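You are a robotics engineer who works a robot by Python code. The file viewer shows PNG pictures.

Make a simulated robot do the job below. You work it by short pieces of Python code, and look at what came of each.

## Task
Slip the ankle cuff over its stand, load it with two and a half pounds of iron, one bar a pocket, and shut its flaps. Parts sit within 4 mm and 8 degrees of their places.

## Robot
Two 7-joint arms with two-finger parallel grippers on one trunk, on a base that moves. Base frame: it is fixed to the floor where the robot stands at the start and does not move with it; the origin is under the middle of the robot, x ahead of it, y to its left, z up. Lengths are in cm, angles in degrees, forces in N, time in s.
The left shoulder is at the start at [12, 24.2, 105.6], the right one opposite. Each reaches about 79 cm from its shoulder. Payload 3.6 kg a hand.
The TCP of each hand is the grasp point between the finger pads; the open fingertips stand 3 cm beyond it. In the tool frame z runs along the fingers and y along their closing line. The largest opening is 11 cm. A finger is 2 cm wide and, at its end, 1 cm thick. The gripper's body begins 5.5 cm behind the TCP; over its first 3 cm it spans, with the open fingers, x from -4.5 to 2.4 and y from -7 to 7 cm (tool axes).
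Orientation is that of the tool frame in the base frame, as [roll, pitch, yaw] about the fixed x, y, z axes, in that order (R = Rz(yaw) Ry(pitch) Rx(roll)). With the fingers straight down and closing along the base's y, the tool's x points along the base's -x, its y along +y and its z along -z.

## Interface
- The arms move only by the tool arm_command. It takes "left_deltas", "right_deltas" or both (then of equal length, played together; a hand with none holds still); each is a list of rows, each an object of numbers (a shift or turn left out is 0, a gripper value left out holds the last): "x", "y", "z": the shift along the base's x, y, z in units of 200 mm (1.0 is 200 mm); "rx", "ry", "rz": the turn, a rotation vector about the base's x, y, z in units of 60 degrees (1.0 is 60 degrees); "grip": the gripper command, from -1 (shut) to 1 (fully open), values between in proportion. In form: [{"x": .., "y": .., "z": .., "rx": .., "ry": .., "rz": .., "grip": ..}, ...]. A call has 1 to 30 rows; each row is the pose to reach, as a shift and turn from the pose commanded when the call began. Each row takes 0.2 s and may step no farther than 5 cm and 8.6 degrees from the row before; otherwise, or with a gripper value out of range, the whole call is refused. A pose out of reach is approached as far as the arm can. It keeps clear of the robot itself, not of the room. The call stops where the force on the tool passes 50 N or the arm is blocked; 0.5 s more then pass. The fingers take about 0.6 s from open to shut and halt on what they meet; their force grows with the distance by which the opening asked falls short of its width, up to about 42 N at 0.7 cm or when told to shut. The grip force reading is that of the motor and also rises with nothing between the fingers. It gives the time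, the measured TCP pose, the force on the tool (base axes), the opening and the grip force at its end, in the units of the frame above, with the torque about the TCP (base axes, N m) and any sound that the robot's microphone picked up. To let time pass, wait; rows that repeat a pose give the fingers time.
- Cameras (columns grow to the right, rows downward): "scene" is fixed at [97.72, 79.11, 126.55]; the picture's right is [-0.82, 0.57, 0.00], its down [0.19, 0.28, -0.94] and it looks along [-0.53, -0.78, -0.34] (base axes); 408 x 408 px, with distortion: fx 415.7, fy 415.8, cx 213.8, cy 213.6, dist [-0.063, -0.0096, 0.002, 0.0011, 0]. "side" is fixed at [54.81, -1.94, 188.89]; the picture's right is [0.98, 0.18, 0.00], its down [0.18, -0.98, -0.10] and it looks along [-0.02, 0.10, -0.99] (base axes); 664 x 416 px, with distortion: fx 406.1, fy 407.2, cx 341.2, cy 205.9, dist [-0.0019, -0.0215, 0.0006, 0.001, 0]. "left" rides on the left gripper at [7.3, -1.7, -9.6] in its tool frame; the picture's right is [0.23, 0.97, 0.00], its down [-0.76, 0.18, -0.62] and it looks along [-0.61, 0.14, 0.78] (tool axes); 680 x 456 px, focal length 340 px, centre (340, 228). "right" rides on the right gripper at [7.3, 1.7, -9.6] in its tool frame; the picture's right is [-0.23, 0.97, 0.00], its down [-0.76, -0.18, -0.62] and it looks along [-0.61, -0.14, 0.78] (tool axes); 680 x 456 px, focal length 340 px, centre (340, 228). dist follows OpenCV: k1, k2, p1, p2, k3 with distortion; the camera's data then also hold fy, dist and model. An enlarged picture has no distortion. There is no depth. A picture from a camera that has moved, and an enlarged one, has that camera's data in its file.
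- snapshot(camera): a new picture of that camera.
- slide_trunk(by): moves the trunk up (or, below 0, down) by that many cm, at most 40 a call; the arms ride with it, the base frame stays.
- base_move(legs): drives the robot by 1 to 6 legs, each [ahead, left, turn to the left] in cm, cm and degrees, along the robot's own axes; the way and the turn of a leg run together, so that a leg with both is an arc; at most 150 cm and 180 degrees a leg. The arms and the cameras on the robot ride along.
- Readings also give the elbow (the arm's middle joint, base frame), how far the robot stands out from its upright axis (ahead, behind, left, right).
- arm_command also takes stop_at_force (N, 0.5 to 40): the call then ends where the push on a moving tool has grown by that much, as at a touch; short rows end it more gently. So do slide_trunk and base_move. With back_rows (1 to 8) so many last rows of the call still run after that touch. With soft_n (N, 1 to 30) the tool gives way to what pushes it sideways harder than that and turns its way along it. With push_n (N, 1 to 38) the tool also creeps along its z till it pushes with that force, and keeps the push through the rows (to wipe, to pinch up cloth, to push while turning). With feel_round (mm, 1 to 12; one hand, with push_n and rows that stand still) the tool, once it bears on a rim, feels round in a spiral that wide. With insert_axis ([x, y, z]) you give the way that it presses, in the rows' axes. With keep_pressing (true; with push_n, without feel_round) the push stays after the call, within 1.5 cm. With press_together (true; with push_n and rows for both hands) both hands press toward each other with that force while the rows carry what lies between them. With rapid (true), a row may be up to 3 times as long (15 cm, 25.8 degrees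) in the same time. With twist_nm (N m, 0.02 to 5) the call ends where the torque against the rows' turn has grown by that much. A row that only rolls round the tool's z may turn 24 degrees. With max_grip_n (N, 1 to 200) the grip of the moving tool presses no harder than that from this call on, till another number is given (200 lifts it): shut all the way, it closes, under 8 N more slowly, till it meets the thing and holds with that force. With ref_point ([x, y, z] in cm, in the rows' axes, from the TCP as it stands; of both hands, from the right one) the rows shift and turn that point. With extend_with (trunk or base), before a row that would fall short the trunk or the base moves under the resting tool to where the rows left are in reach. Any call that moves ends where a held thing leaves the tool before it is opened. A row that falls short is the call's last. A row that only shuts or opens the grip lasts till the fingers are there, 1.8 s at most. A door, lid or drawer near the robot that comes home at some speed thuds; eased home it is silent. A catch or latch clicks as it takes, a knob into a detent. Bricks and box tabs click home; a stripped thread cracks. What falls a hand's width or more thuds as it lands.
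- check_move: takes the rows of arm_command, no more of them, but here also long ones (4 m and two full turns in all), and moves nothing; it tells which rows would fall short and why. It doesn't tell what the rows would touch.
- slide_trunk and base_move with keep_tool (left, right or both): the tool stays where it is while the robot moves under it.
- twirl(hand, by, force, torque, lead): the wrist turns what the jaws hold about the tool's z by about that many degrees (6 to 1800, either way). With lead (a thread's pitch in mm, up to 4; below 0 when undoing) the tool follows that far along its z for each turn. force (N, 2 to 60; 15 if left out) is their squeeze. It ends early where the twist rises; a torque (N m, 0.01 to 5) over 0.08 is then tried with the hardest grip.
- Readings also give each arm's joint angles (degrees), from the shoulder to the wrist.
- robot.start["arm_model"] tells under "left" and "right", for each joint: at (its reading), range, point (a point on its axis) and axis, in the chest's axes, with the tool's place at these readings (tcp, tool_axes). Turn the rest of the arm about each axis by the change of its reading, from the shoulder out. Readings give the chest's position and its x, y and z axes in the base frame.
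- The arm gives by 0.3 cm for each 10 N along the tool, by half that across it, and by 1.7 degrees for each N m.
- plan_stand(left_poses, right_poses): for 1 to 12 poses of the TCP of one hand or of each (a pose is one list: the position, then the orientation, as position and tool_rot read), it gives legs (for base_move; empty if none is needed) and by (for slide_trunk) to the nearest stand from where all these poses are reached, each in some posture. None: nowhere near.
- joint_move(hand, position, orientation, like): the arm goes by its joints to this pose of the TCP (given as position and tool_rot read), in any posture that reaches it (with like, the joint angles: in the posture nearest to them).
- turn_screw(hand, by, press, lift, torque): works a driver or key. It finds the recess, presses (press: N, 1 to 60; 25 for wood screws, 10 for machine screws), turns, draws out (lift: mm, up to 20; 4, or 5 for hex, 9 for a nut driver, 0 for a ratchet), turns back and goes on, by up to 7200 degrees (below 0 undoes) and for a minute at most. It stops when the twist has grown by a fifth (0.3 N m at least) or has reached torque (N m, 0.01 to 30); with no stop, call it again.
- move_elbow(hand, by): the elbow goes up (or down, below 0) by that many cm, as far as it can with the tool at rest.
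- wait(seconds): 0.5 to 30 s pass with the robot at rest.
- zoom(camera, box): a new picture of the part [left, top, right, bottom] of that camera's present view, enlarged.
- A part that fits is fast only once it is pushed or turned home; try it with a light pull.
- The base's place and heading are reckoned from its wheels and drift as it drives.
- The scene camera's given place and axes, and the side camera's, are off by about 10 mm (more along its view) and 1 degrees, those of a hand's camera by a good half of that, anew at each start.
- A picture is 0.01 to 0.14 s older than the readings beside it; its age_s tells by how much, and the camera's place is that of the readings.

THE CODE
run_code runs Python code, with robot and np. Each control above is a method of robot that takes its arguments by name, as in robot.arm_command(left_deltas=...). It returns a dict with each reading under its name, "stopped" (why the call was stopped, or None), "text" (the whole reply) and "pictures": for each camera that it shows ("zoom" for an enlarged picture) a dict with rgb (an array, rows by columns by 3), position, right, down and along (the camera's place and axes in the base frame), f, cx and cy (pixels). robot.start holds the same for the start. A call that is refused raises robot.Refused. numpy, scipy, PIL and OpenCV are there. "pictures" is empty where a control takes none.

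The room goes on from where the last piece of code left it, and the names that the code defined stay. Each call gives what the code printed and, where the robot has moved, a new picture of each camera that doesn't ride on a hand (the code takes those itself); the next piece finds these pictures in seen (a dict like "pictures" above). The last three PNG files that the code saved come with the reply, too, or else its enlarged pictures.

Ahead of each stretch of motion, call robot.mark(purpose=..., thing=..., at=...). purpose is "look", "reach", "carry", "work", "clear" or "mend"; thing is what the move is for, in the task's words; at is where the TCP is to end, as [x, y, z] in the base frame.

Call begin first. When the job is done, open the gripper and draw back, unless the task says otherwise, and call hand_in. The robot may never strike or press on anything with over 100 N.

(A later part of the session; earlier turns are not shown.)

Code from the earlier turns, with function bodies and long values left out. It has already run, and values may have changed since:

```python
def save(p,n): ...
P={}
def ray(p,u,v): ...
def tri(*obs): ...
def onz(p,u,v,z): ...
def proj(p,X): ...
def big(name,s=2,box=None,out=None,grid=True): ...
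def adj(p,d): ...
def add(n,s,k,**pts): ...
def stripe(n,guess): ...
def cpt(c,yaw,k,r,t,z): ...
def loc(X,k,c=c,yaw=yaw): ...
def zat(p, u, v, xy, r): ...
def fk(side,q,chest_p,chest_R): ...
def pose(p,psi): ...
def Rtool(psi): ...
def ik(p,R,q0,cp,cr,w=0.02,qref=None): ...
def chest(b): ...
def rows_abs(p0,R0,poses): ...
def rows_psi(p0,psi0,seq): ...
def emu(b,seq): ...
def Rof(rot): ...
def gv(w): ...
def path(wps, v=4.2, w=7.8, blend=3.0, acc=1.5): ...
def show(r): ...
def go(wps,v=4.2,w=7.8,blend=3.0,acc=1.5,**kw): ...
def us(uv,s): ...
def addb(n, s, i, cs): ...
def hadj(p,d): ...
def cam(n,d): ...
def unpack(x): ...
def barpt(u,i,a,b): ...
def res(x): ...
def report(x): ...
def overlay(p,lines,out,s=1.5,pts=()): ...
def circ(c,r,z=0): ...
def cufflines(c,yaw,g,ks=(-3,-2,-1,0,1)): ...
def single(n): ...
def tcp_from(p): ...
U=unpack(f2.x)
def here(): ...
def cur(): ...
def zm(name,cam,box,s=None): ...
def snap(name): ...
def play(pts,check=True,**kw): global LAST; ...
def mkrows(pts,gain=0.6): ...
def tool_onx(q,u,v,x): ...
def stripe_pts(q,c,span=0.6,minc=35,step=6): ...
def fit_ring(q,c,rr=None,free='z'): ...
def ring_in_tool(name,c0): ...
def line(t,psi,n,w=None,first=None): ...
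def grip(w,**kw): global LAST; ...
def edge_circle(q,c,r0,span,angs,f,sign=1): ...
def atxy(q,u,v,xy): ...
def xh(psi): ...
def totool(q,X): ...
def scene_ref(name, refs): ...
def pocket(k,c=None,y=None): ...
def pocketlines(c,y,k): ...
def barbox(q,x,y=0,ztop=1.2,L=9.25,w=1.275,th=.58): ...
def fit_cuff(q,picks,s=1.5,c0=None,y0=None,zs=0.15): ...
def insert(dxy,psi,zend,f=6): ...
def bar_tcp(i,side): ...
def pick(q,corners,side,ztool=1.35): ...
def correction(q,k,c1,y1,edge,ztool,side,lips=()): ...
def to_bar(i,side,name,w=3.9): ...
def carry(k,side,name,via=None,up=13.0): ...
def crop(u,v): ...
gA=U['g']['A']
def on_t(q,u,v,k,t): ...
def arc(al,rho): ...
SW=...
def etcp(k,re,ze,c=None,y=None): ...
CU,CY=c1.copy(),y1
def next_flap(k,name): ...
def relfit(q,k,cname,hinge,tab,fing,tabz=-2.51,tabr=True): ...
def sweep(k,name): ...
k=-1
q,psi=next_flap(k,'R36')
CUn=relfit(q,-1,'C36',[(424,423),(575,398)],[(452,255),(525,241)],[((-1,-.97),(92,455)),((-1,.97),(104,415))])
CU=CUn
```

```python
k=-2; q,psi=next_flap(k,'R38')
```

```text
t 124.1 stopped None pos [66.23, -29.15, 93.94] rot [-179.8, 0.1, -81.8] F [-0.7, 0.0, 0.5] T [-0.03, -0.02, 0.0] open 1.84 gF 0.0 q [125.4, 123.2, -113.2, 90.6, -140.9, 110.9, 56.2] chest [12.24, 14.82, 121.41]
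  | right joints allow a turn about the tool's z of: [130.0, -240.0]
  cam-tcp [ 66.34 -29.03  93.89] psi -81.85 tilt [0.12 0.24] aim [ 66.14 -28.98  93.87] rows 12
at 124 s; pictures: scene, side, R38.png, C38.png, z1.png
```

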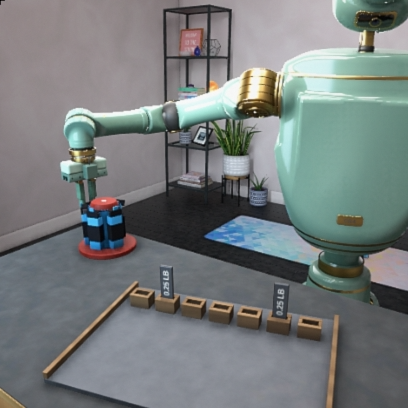

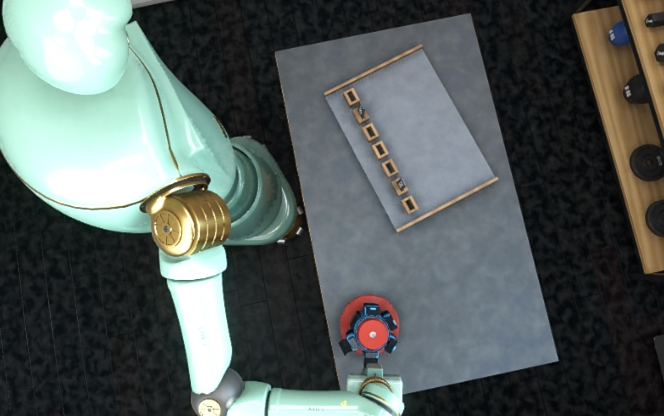

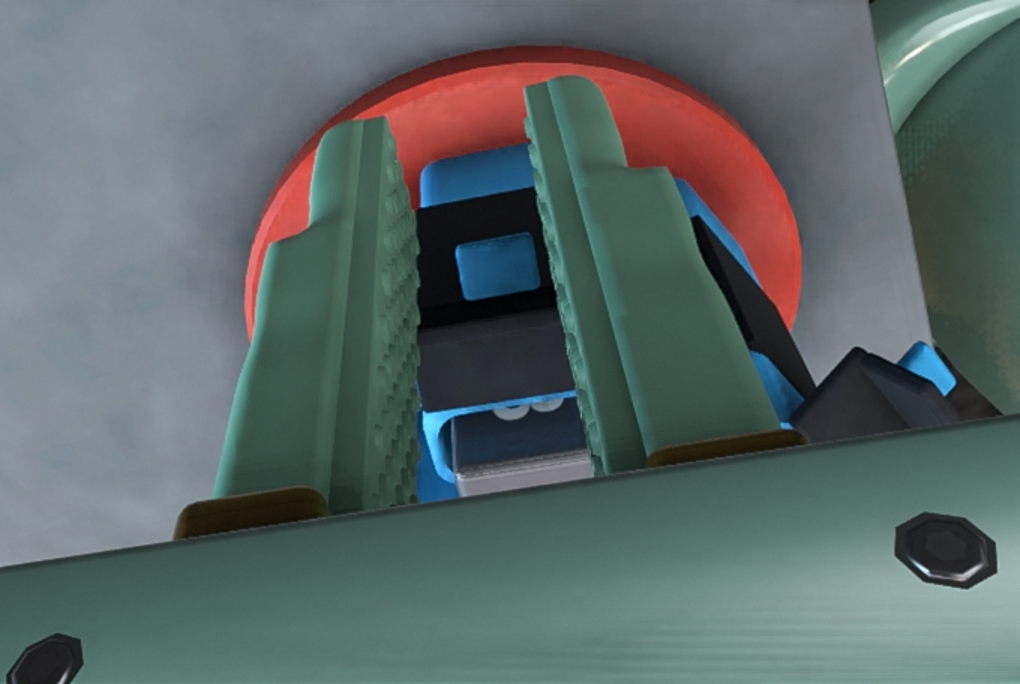

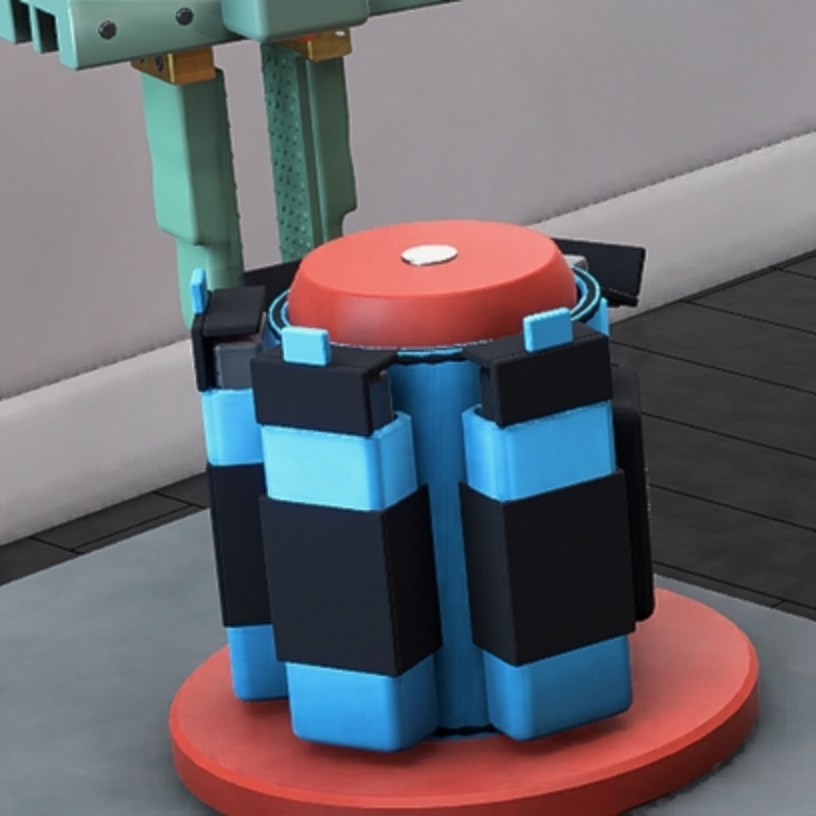

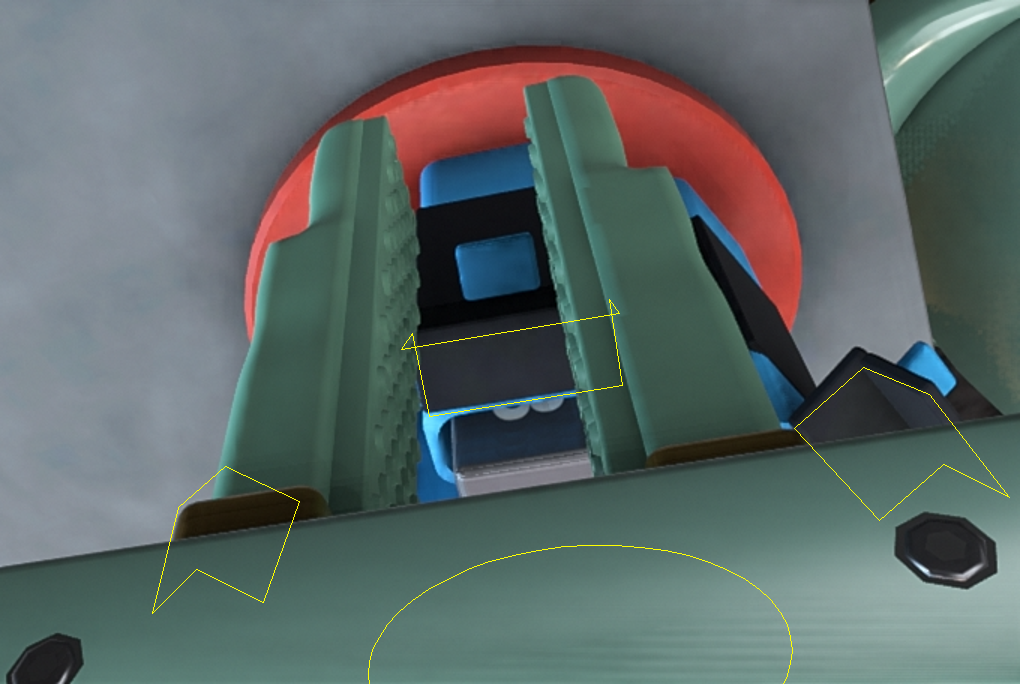

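```python
def handfit(q,k,hinge,tab):
    H_=np.mean([loc(onz(q,*us(uv,1.5),CU[2]+gA[1]),k,CU,CY)[0] for uv in hinge]); T=np.mean([loc(onz(q,*us(uv,1.5),CU[2]-2.51),k,CU,CY) for uv in tab],0)
    dr=((H_-5.73)+(T[0]-8.08))/2; a=CY+60*k; c=CU+dr*xh(a)+T[1]*xh(a+90); print('hinge',H_,'tab',T,'E',loc(q['tcp'],k,c,CY)-[1,0,2.98]); return c
CUn=handfit(q,-2,[(425,413),(574,390)],[(455,248),(532,232)])
assert np.linalg.norm(CUn-CU)<0.3
CU=CUn; sweep(-2,'R39')
```

```text
hinge 5.850322007623664 tab [ 8.21  0.04 -2.51] E [ 8.3   0.16 -2.87]
t 127.8 stopped stopped in row 16 (right hand): the force on the tool changed by as much as was asked; the commanded pose now lies on the row's line, as far along as the tool got pos [65.49, -25.58, 97.01] rot [179.8, -0.3, -82.3] F [-0.6, -0.3, 1.4] T [-0.01, -0.04, -0.01] open 1.83 gF 0.0 q [121.2, 122.3, -108.3, 99.1, -141.0, 115.9, 62.1] chest [12.21, 14.83, 121.41]
  | right joints allow a turn about the tool's z of: [120.0, -250.0]
  | heard: click
  | stopped in row 16 (right hand): the force on the tool changed by as much as was asked; the commanded pose now lies on the row's line, as far along as the tool got
  cam-tcp [ 65.54 -25.42  97.13] psi -82.16 tilt [-0.12 -0.17] aim [ 65.66 -25.21  96.66] rows 16
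E now [ 4.62 -0.14  0.36]
at 128 s; pictures: scene, side, R39.png, C39.png
```

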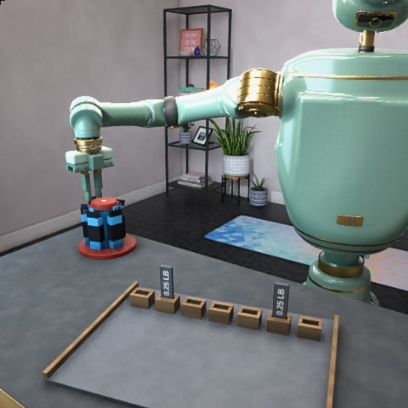

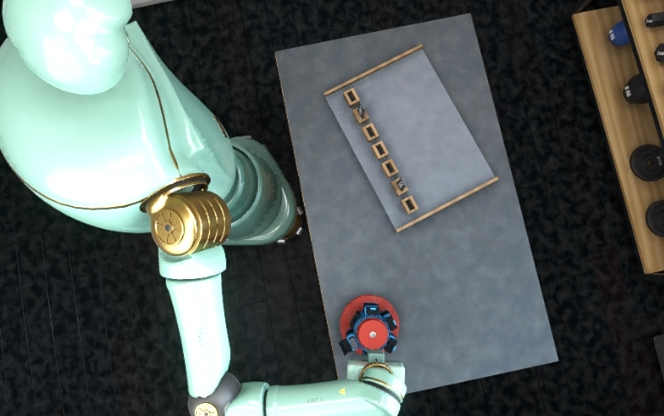

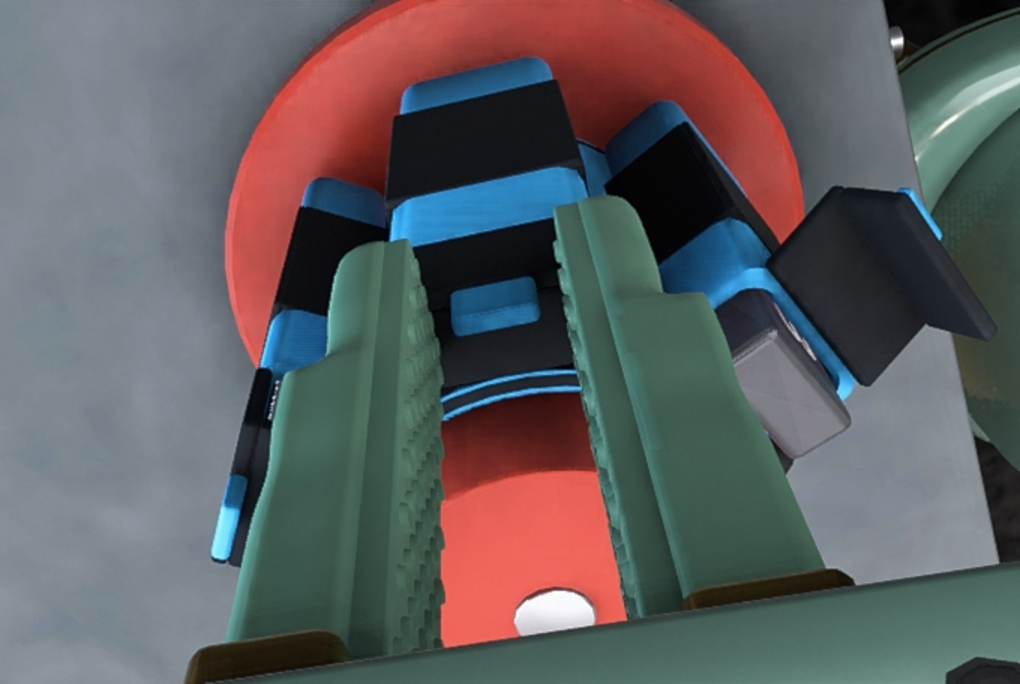

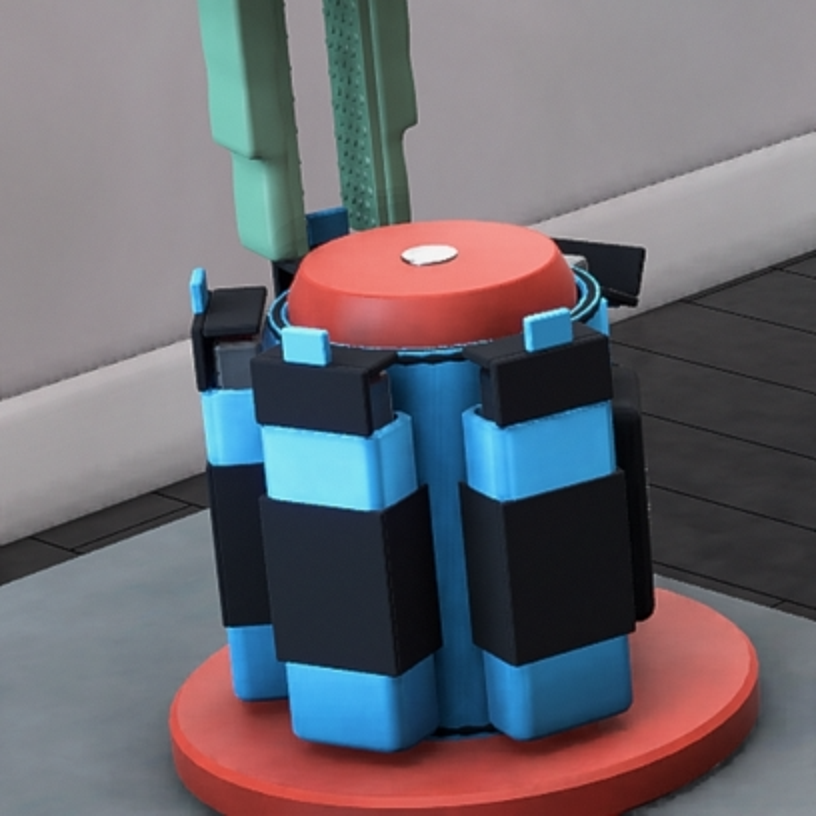

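```python
k=-3; q,psi=next_flap(k,'R40')
```

```text
t 130.6 stopped None pos [57.61, -25.59, 93.91] rot [-179.9, -0.2, -142.1] F [-0.5, 0.6, 0.4] T [-0.02, 0.0, 0.02] open 1.84 gF 0.1 q [127.0, 139.3, -110.4, 113.8, -153.0, 122.9, 116.5] chest [12.23, 14.82, 121.41]
  | right joints allow a turn about the tool's z of: [60.0, -320.0]
  cam-tcp [ 57.66 -25.68  93.81] psi -142.01 tilt [-0.1 -0.1] aim [ 57.53 -25.57  93.87] rows 12
at 131 s; pictures: scene, side, R40.png, C40.png, z1.png
```

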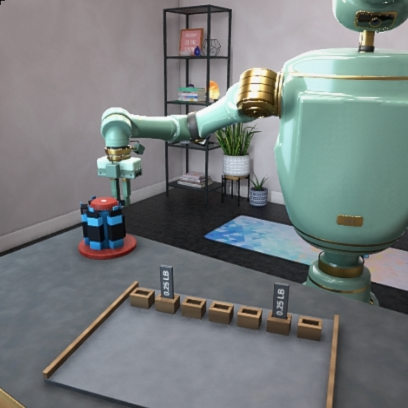

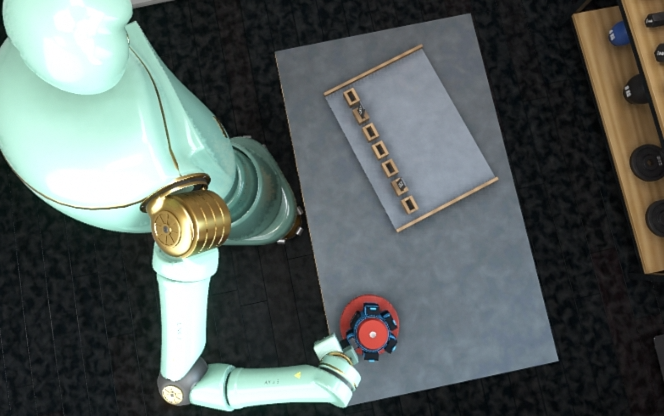

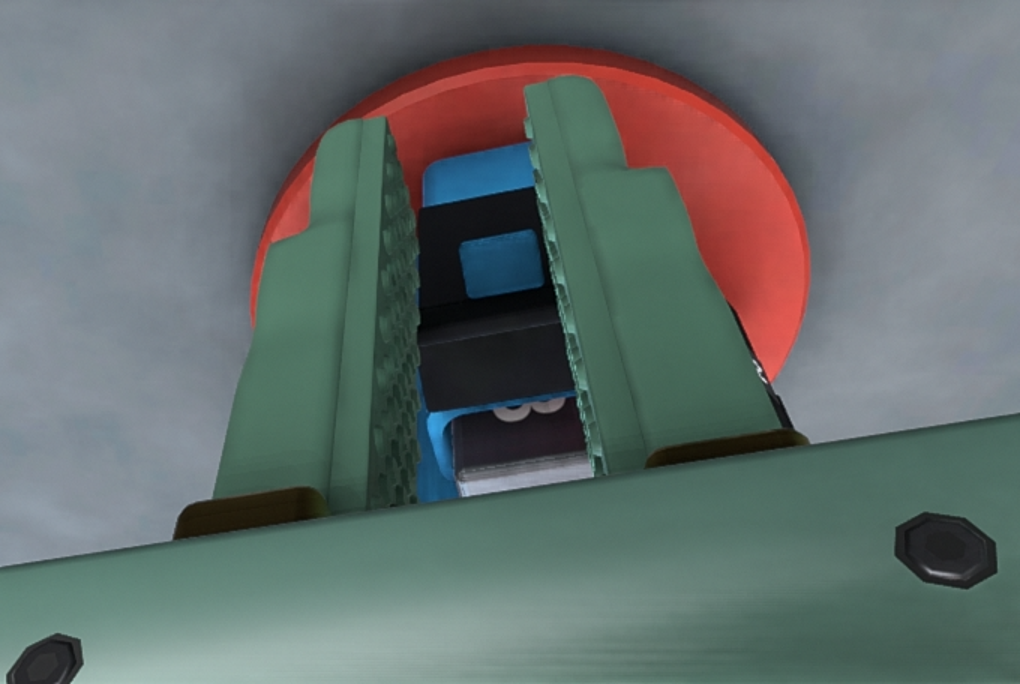

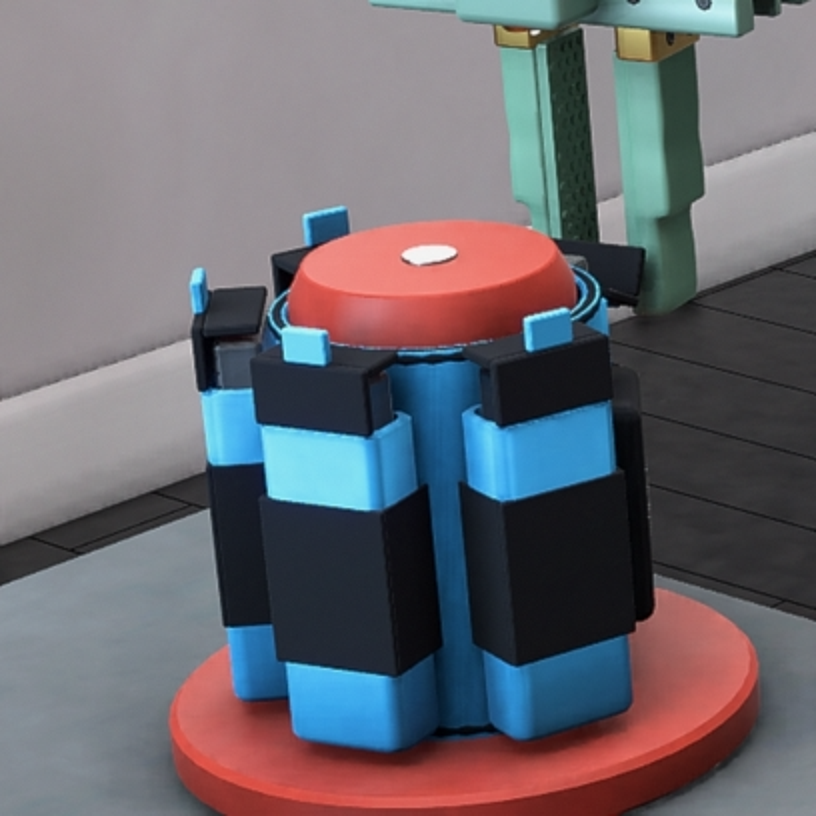

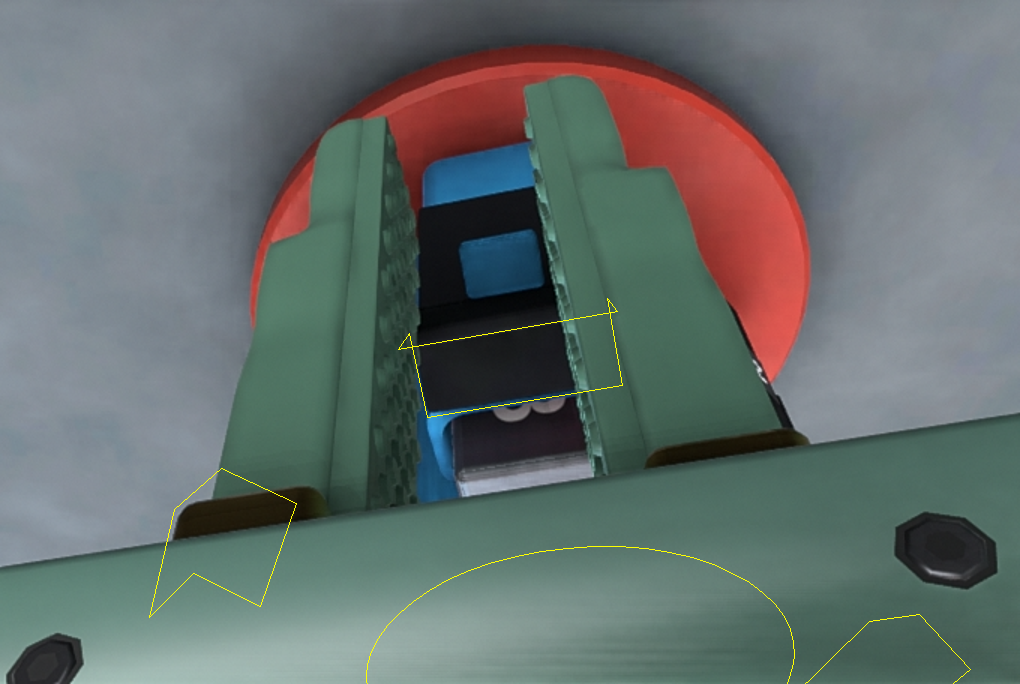

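```python
CUn=handfit(q,-3,[(429,413),(574,391)],[(459,243),(537,228)])
assert np.linalg.norm(CUn-CU)<0.3
CU=CUn; sweep(-3,'R41')
```

```text
hinge 5.8323051654275995 tab [ 8.24 -0.08 -2.51] E [ 8.19  0.24 -2.95]
t 134.1 stopped stopped in row 15 (right hand): the force on the tool changed by as much as was asked; the commanded pose now lies on the row's line, as far along as the tool got pos [59.96, -23.44, 97.04] rot [-179.9, -0.2, -142.1] F [0.3, -0.5, 1.2] T [0.02, -0.02, 0.01] open 1.84 gF 0.0 q [116.7, 130.7, -105.8, 113.9, -140.7, 116.2, 127.8] chest [12.1, 14.85, 121.38]
  | right joints allow a turn about the tool's z of: [60.0, -320.0]
  | heard: click
  | stopped in row 15 (right hand): the force on the tool changed by as much as was asked; the commanded pose now lies on the row's line, as far along as the tool got
  cam-tcp [ 59.87 -23.4   97.01] psi -142.02 tilt [-0.16  0.03] aim [ 60.49 -23.18  96.66] rows 16
E now [ 5.04 -0.2   0.25]
at 134 s; pictures: scene, side, R41.png, C41.png
```

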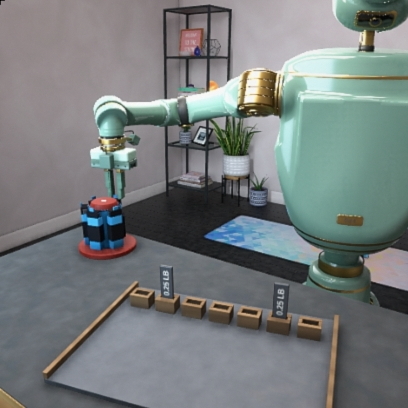

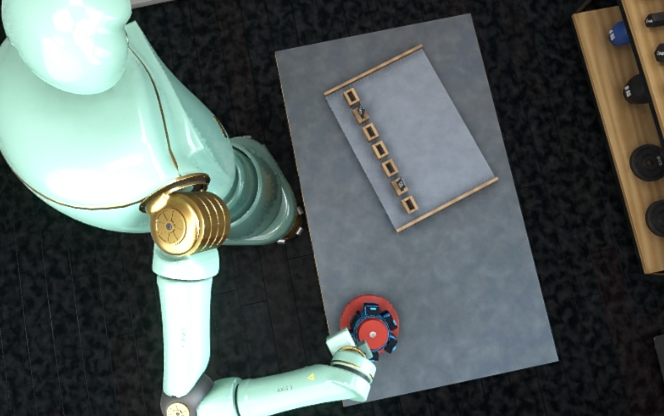

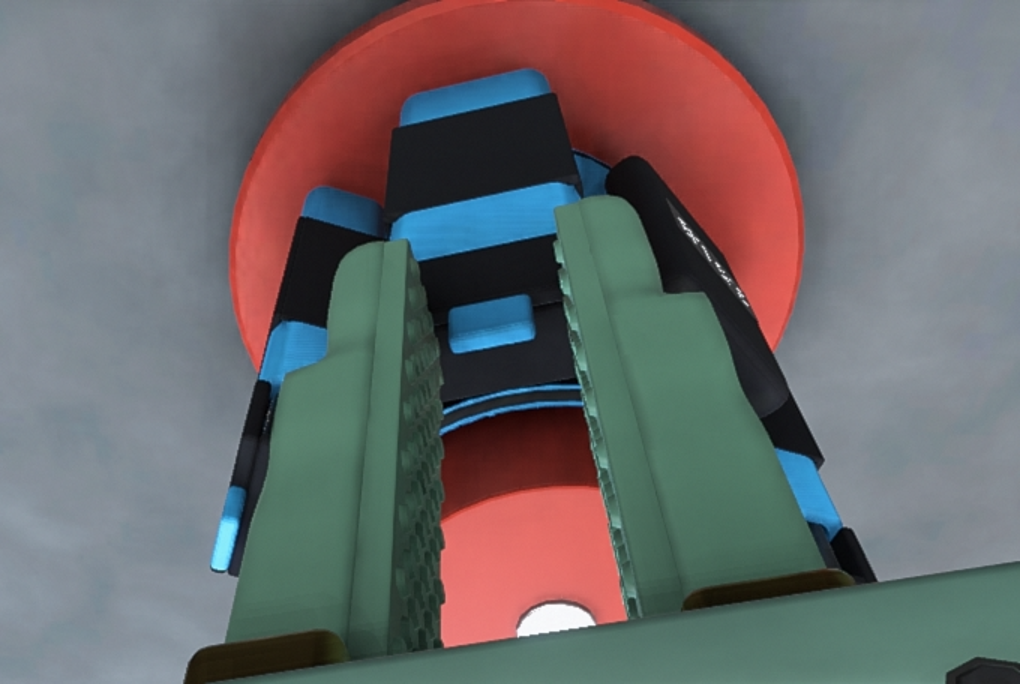

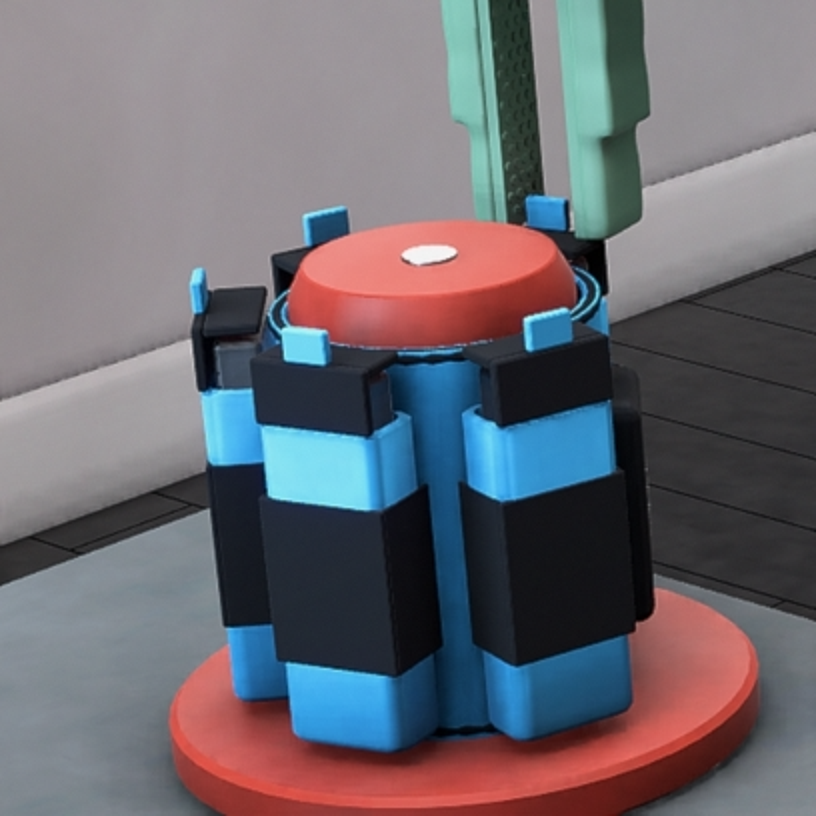

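```python
p,R,a=cur()
for tgt in ([58,-32,108],[61,-33,108],[63,-33,107]):
    pts=path([(p+[0,0,5],a,None),(tgt,a,11.0)],v=3.0,acc=0.9,blend=2.0)
    t=robot.check_move(right_deltas=mkrows(pts))['text']; print(tgt,t[:120])
    if 'every row is in reach' in t: break
robot.mark(purpose='clear',thing='ankle cuff',at=[float(v) for v in tgt])
play(pts)
zm('S42','side',[335,295,411,371],1.5); zm('C42','scene',[62,176,152,266],2); zm('C42b','scene',[120,245,340,355],2);
```

```text
[58, -32, 108] every row is in reach
t 136.2 stopped None pos [58.24, -32.19, 107.98] rot [-180.0, 0.0, -142.4] F [0.5, -0.3, 0.0] T [0.03, -0.01, 0.03] open 10.98 gF 0.0 q [98.2, 134.3, -78.7, 102.9, -133.2, 127.3, 105.9] chest [12.13, 14.94, 120.97]
  | right joints allow a turn about the tool's z of: [80.0, -290.0]
  cam-tcp [ 58.09 -32.11 107.9 ] psi -142.26 tilt [0.13 0.04] aim [ 58. -32. 108.] rows 8
at 136 s; pictures: scene, side, S42.png, C42.png, C42b.png
```

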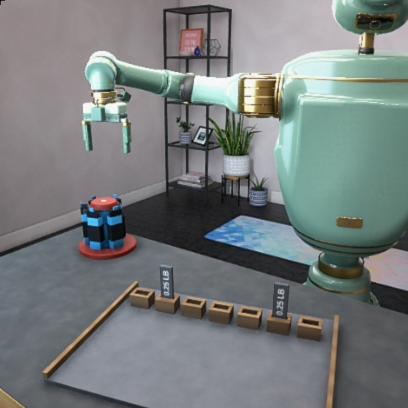

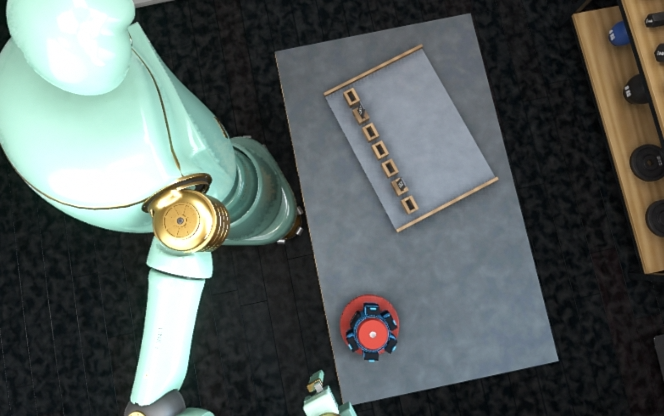

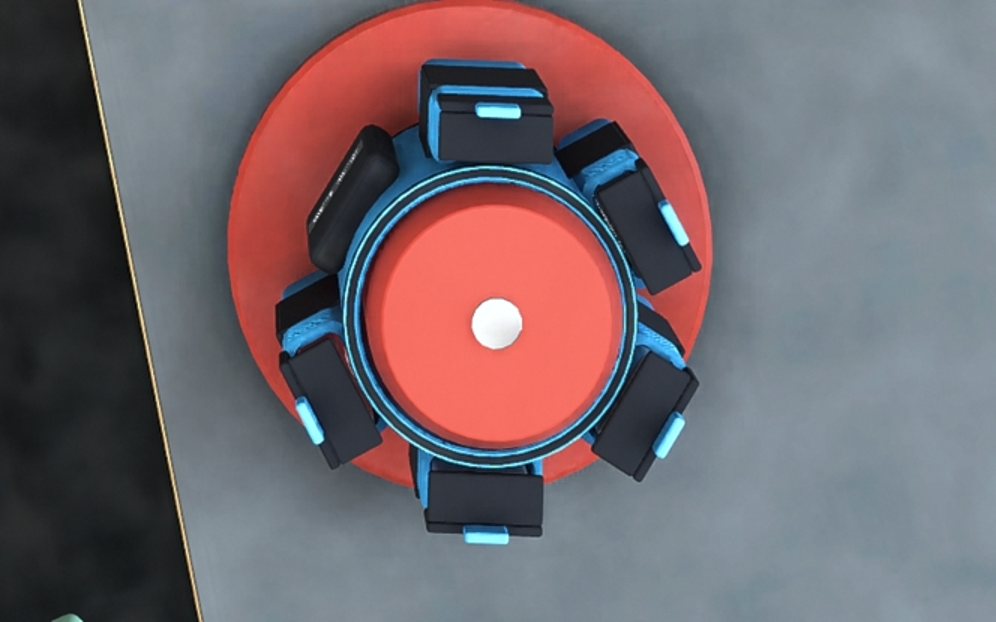

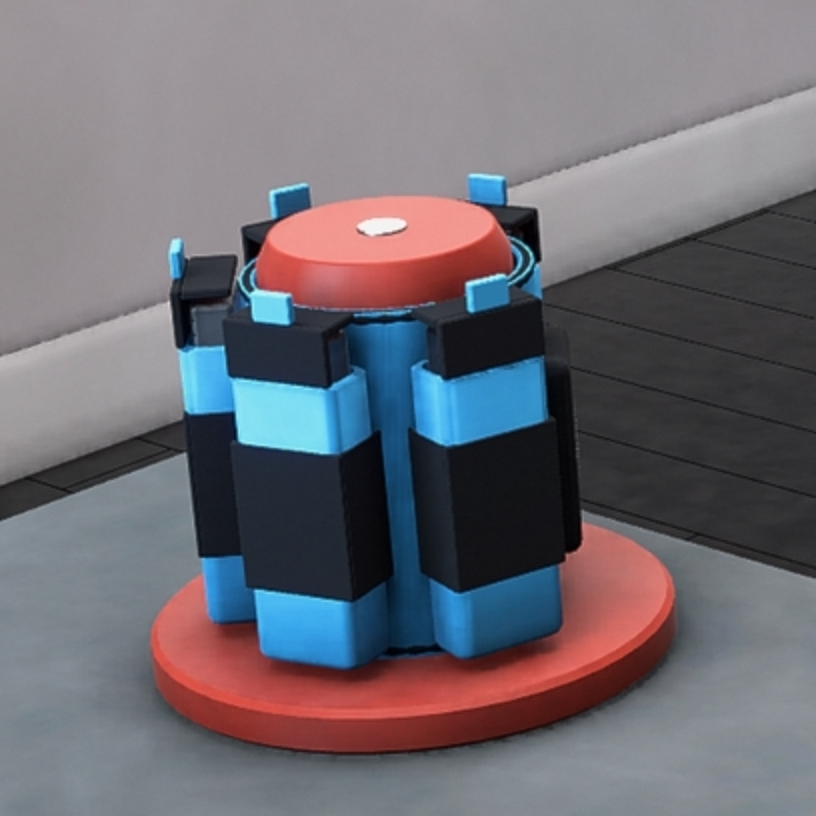

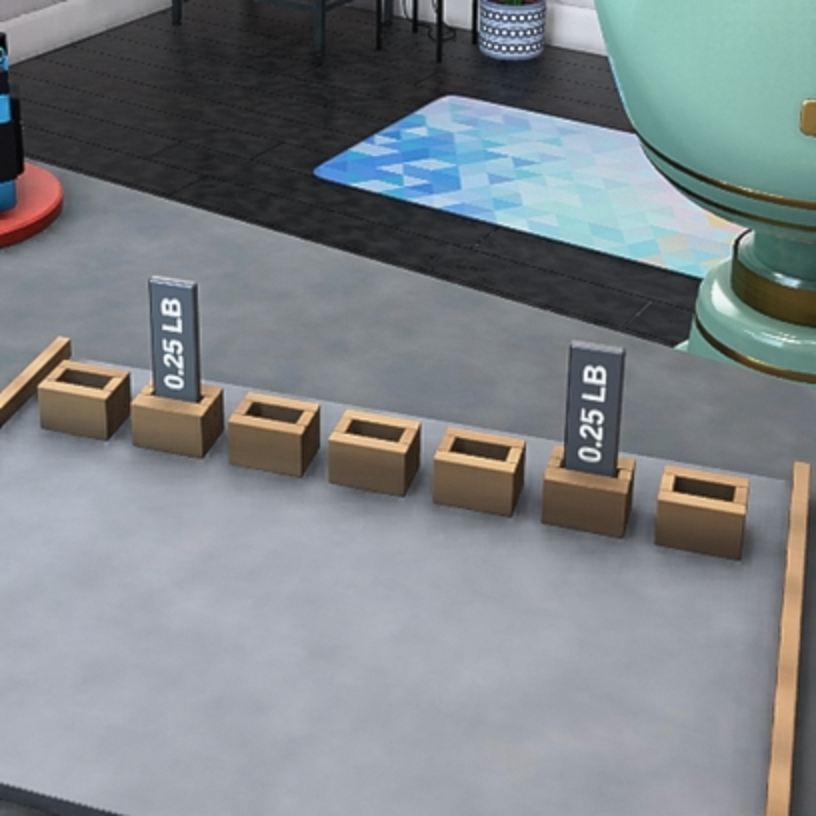

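```python
qs=adj(P['S42'],U['d']['S']); xr=fit_ring(qs,[64.85,-19.7,93.8],free='r')[0]; dot=onz(qs,*us((497,323),1.5),95.25); cc=np.r_[xr[:2],93.8]
print('ring',xr,'post',dot,'offset',np.linalg.norm(xr[:2]-dot[:2]).round(2))
for k,uv in [(1,(498,112)),(0,(677,224)),(-1,(671,438)),(-2,(487,539)),(-3,(311,422))]:
    r_=loc(onz(qs,*us(uv,1.5),94.85),k,cc,CY); print(k,r_,'lean deg',np.degrees(np.arctan2(r_[0]-5.78,2.55)).round(1))
```

```text
ring [ 64.79 -19.63   3.87] post [ 64.88 -19.52  95.25] offset 0.14
1 [5.67 0.02 1.05] lean deg -2.4
0 [ 5.74 -0.    1.05] lean deg -0.8
-1 [5.7  0.03 1.05] lean deg -1.7
-2 [5.69 0.03 1.05] lean deg -2.0
-3 [5.61 0.01 1.05] lean deg -3.7
at 136 s; pictures: none, as the robot has not moved
```

Request:
hand_in()

```text
Handed in.
```

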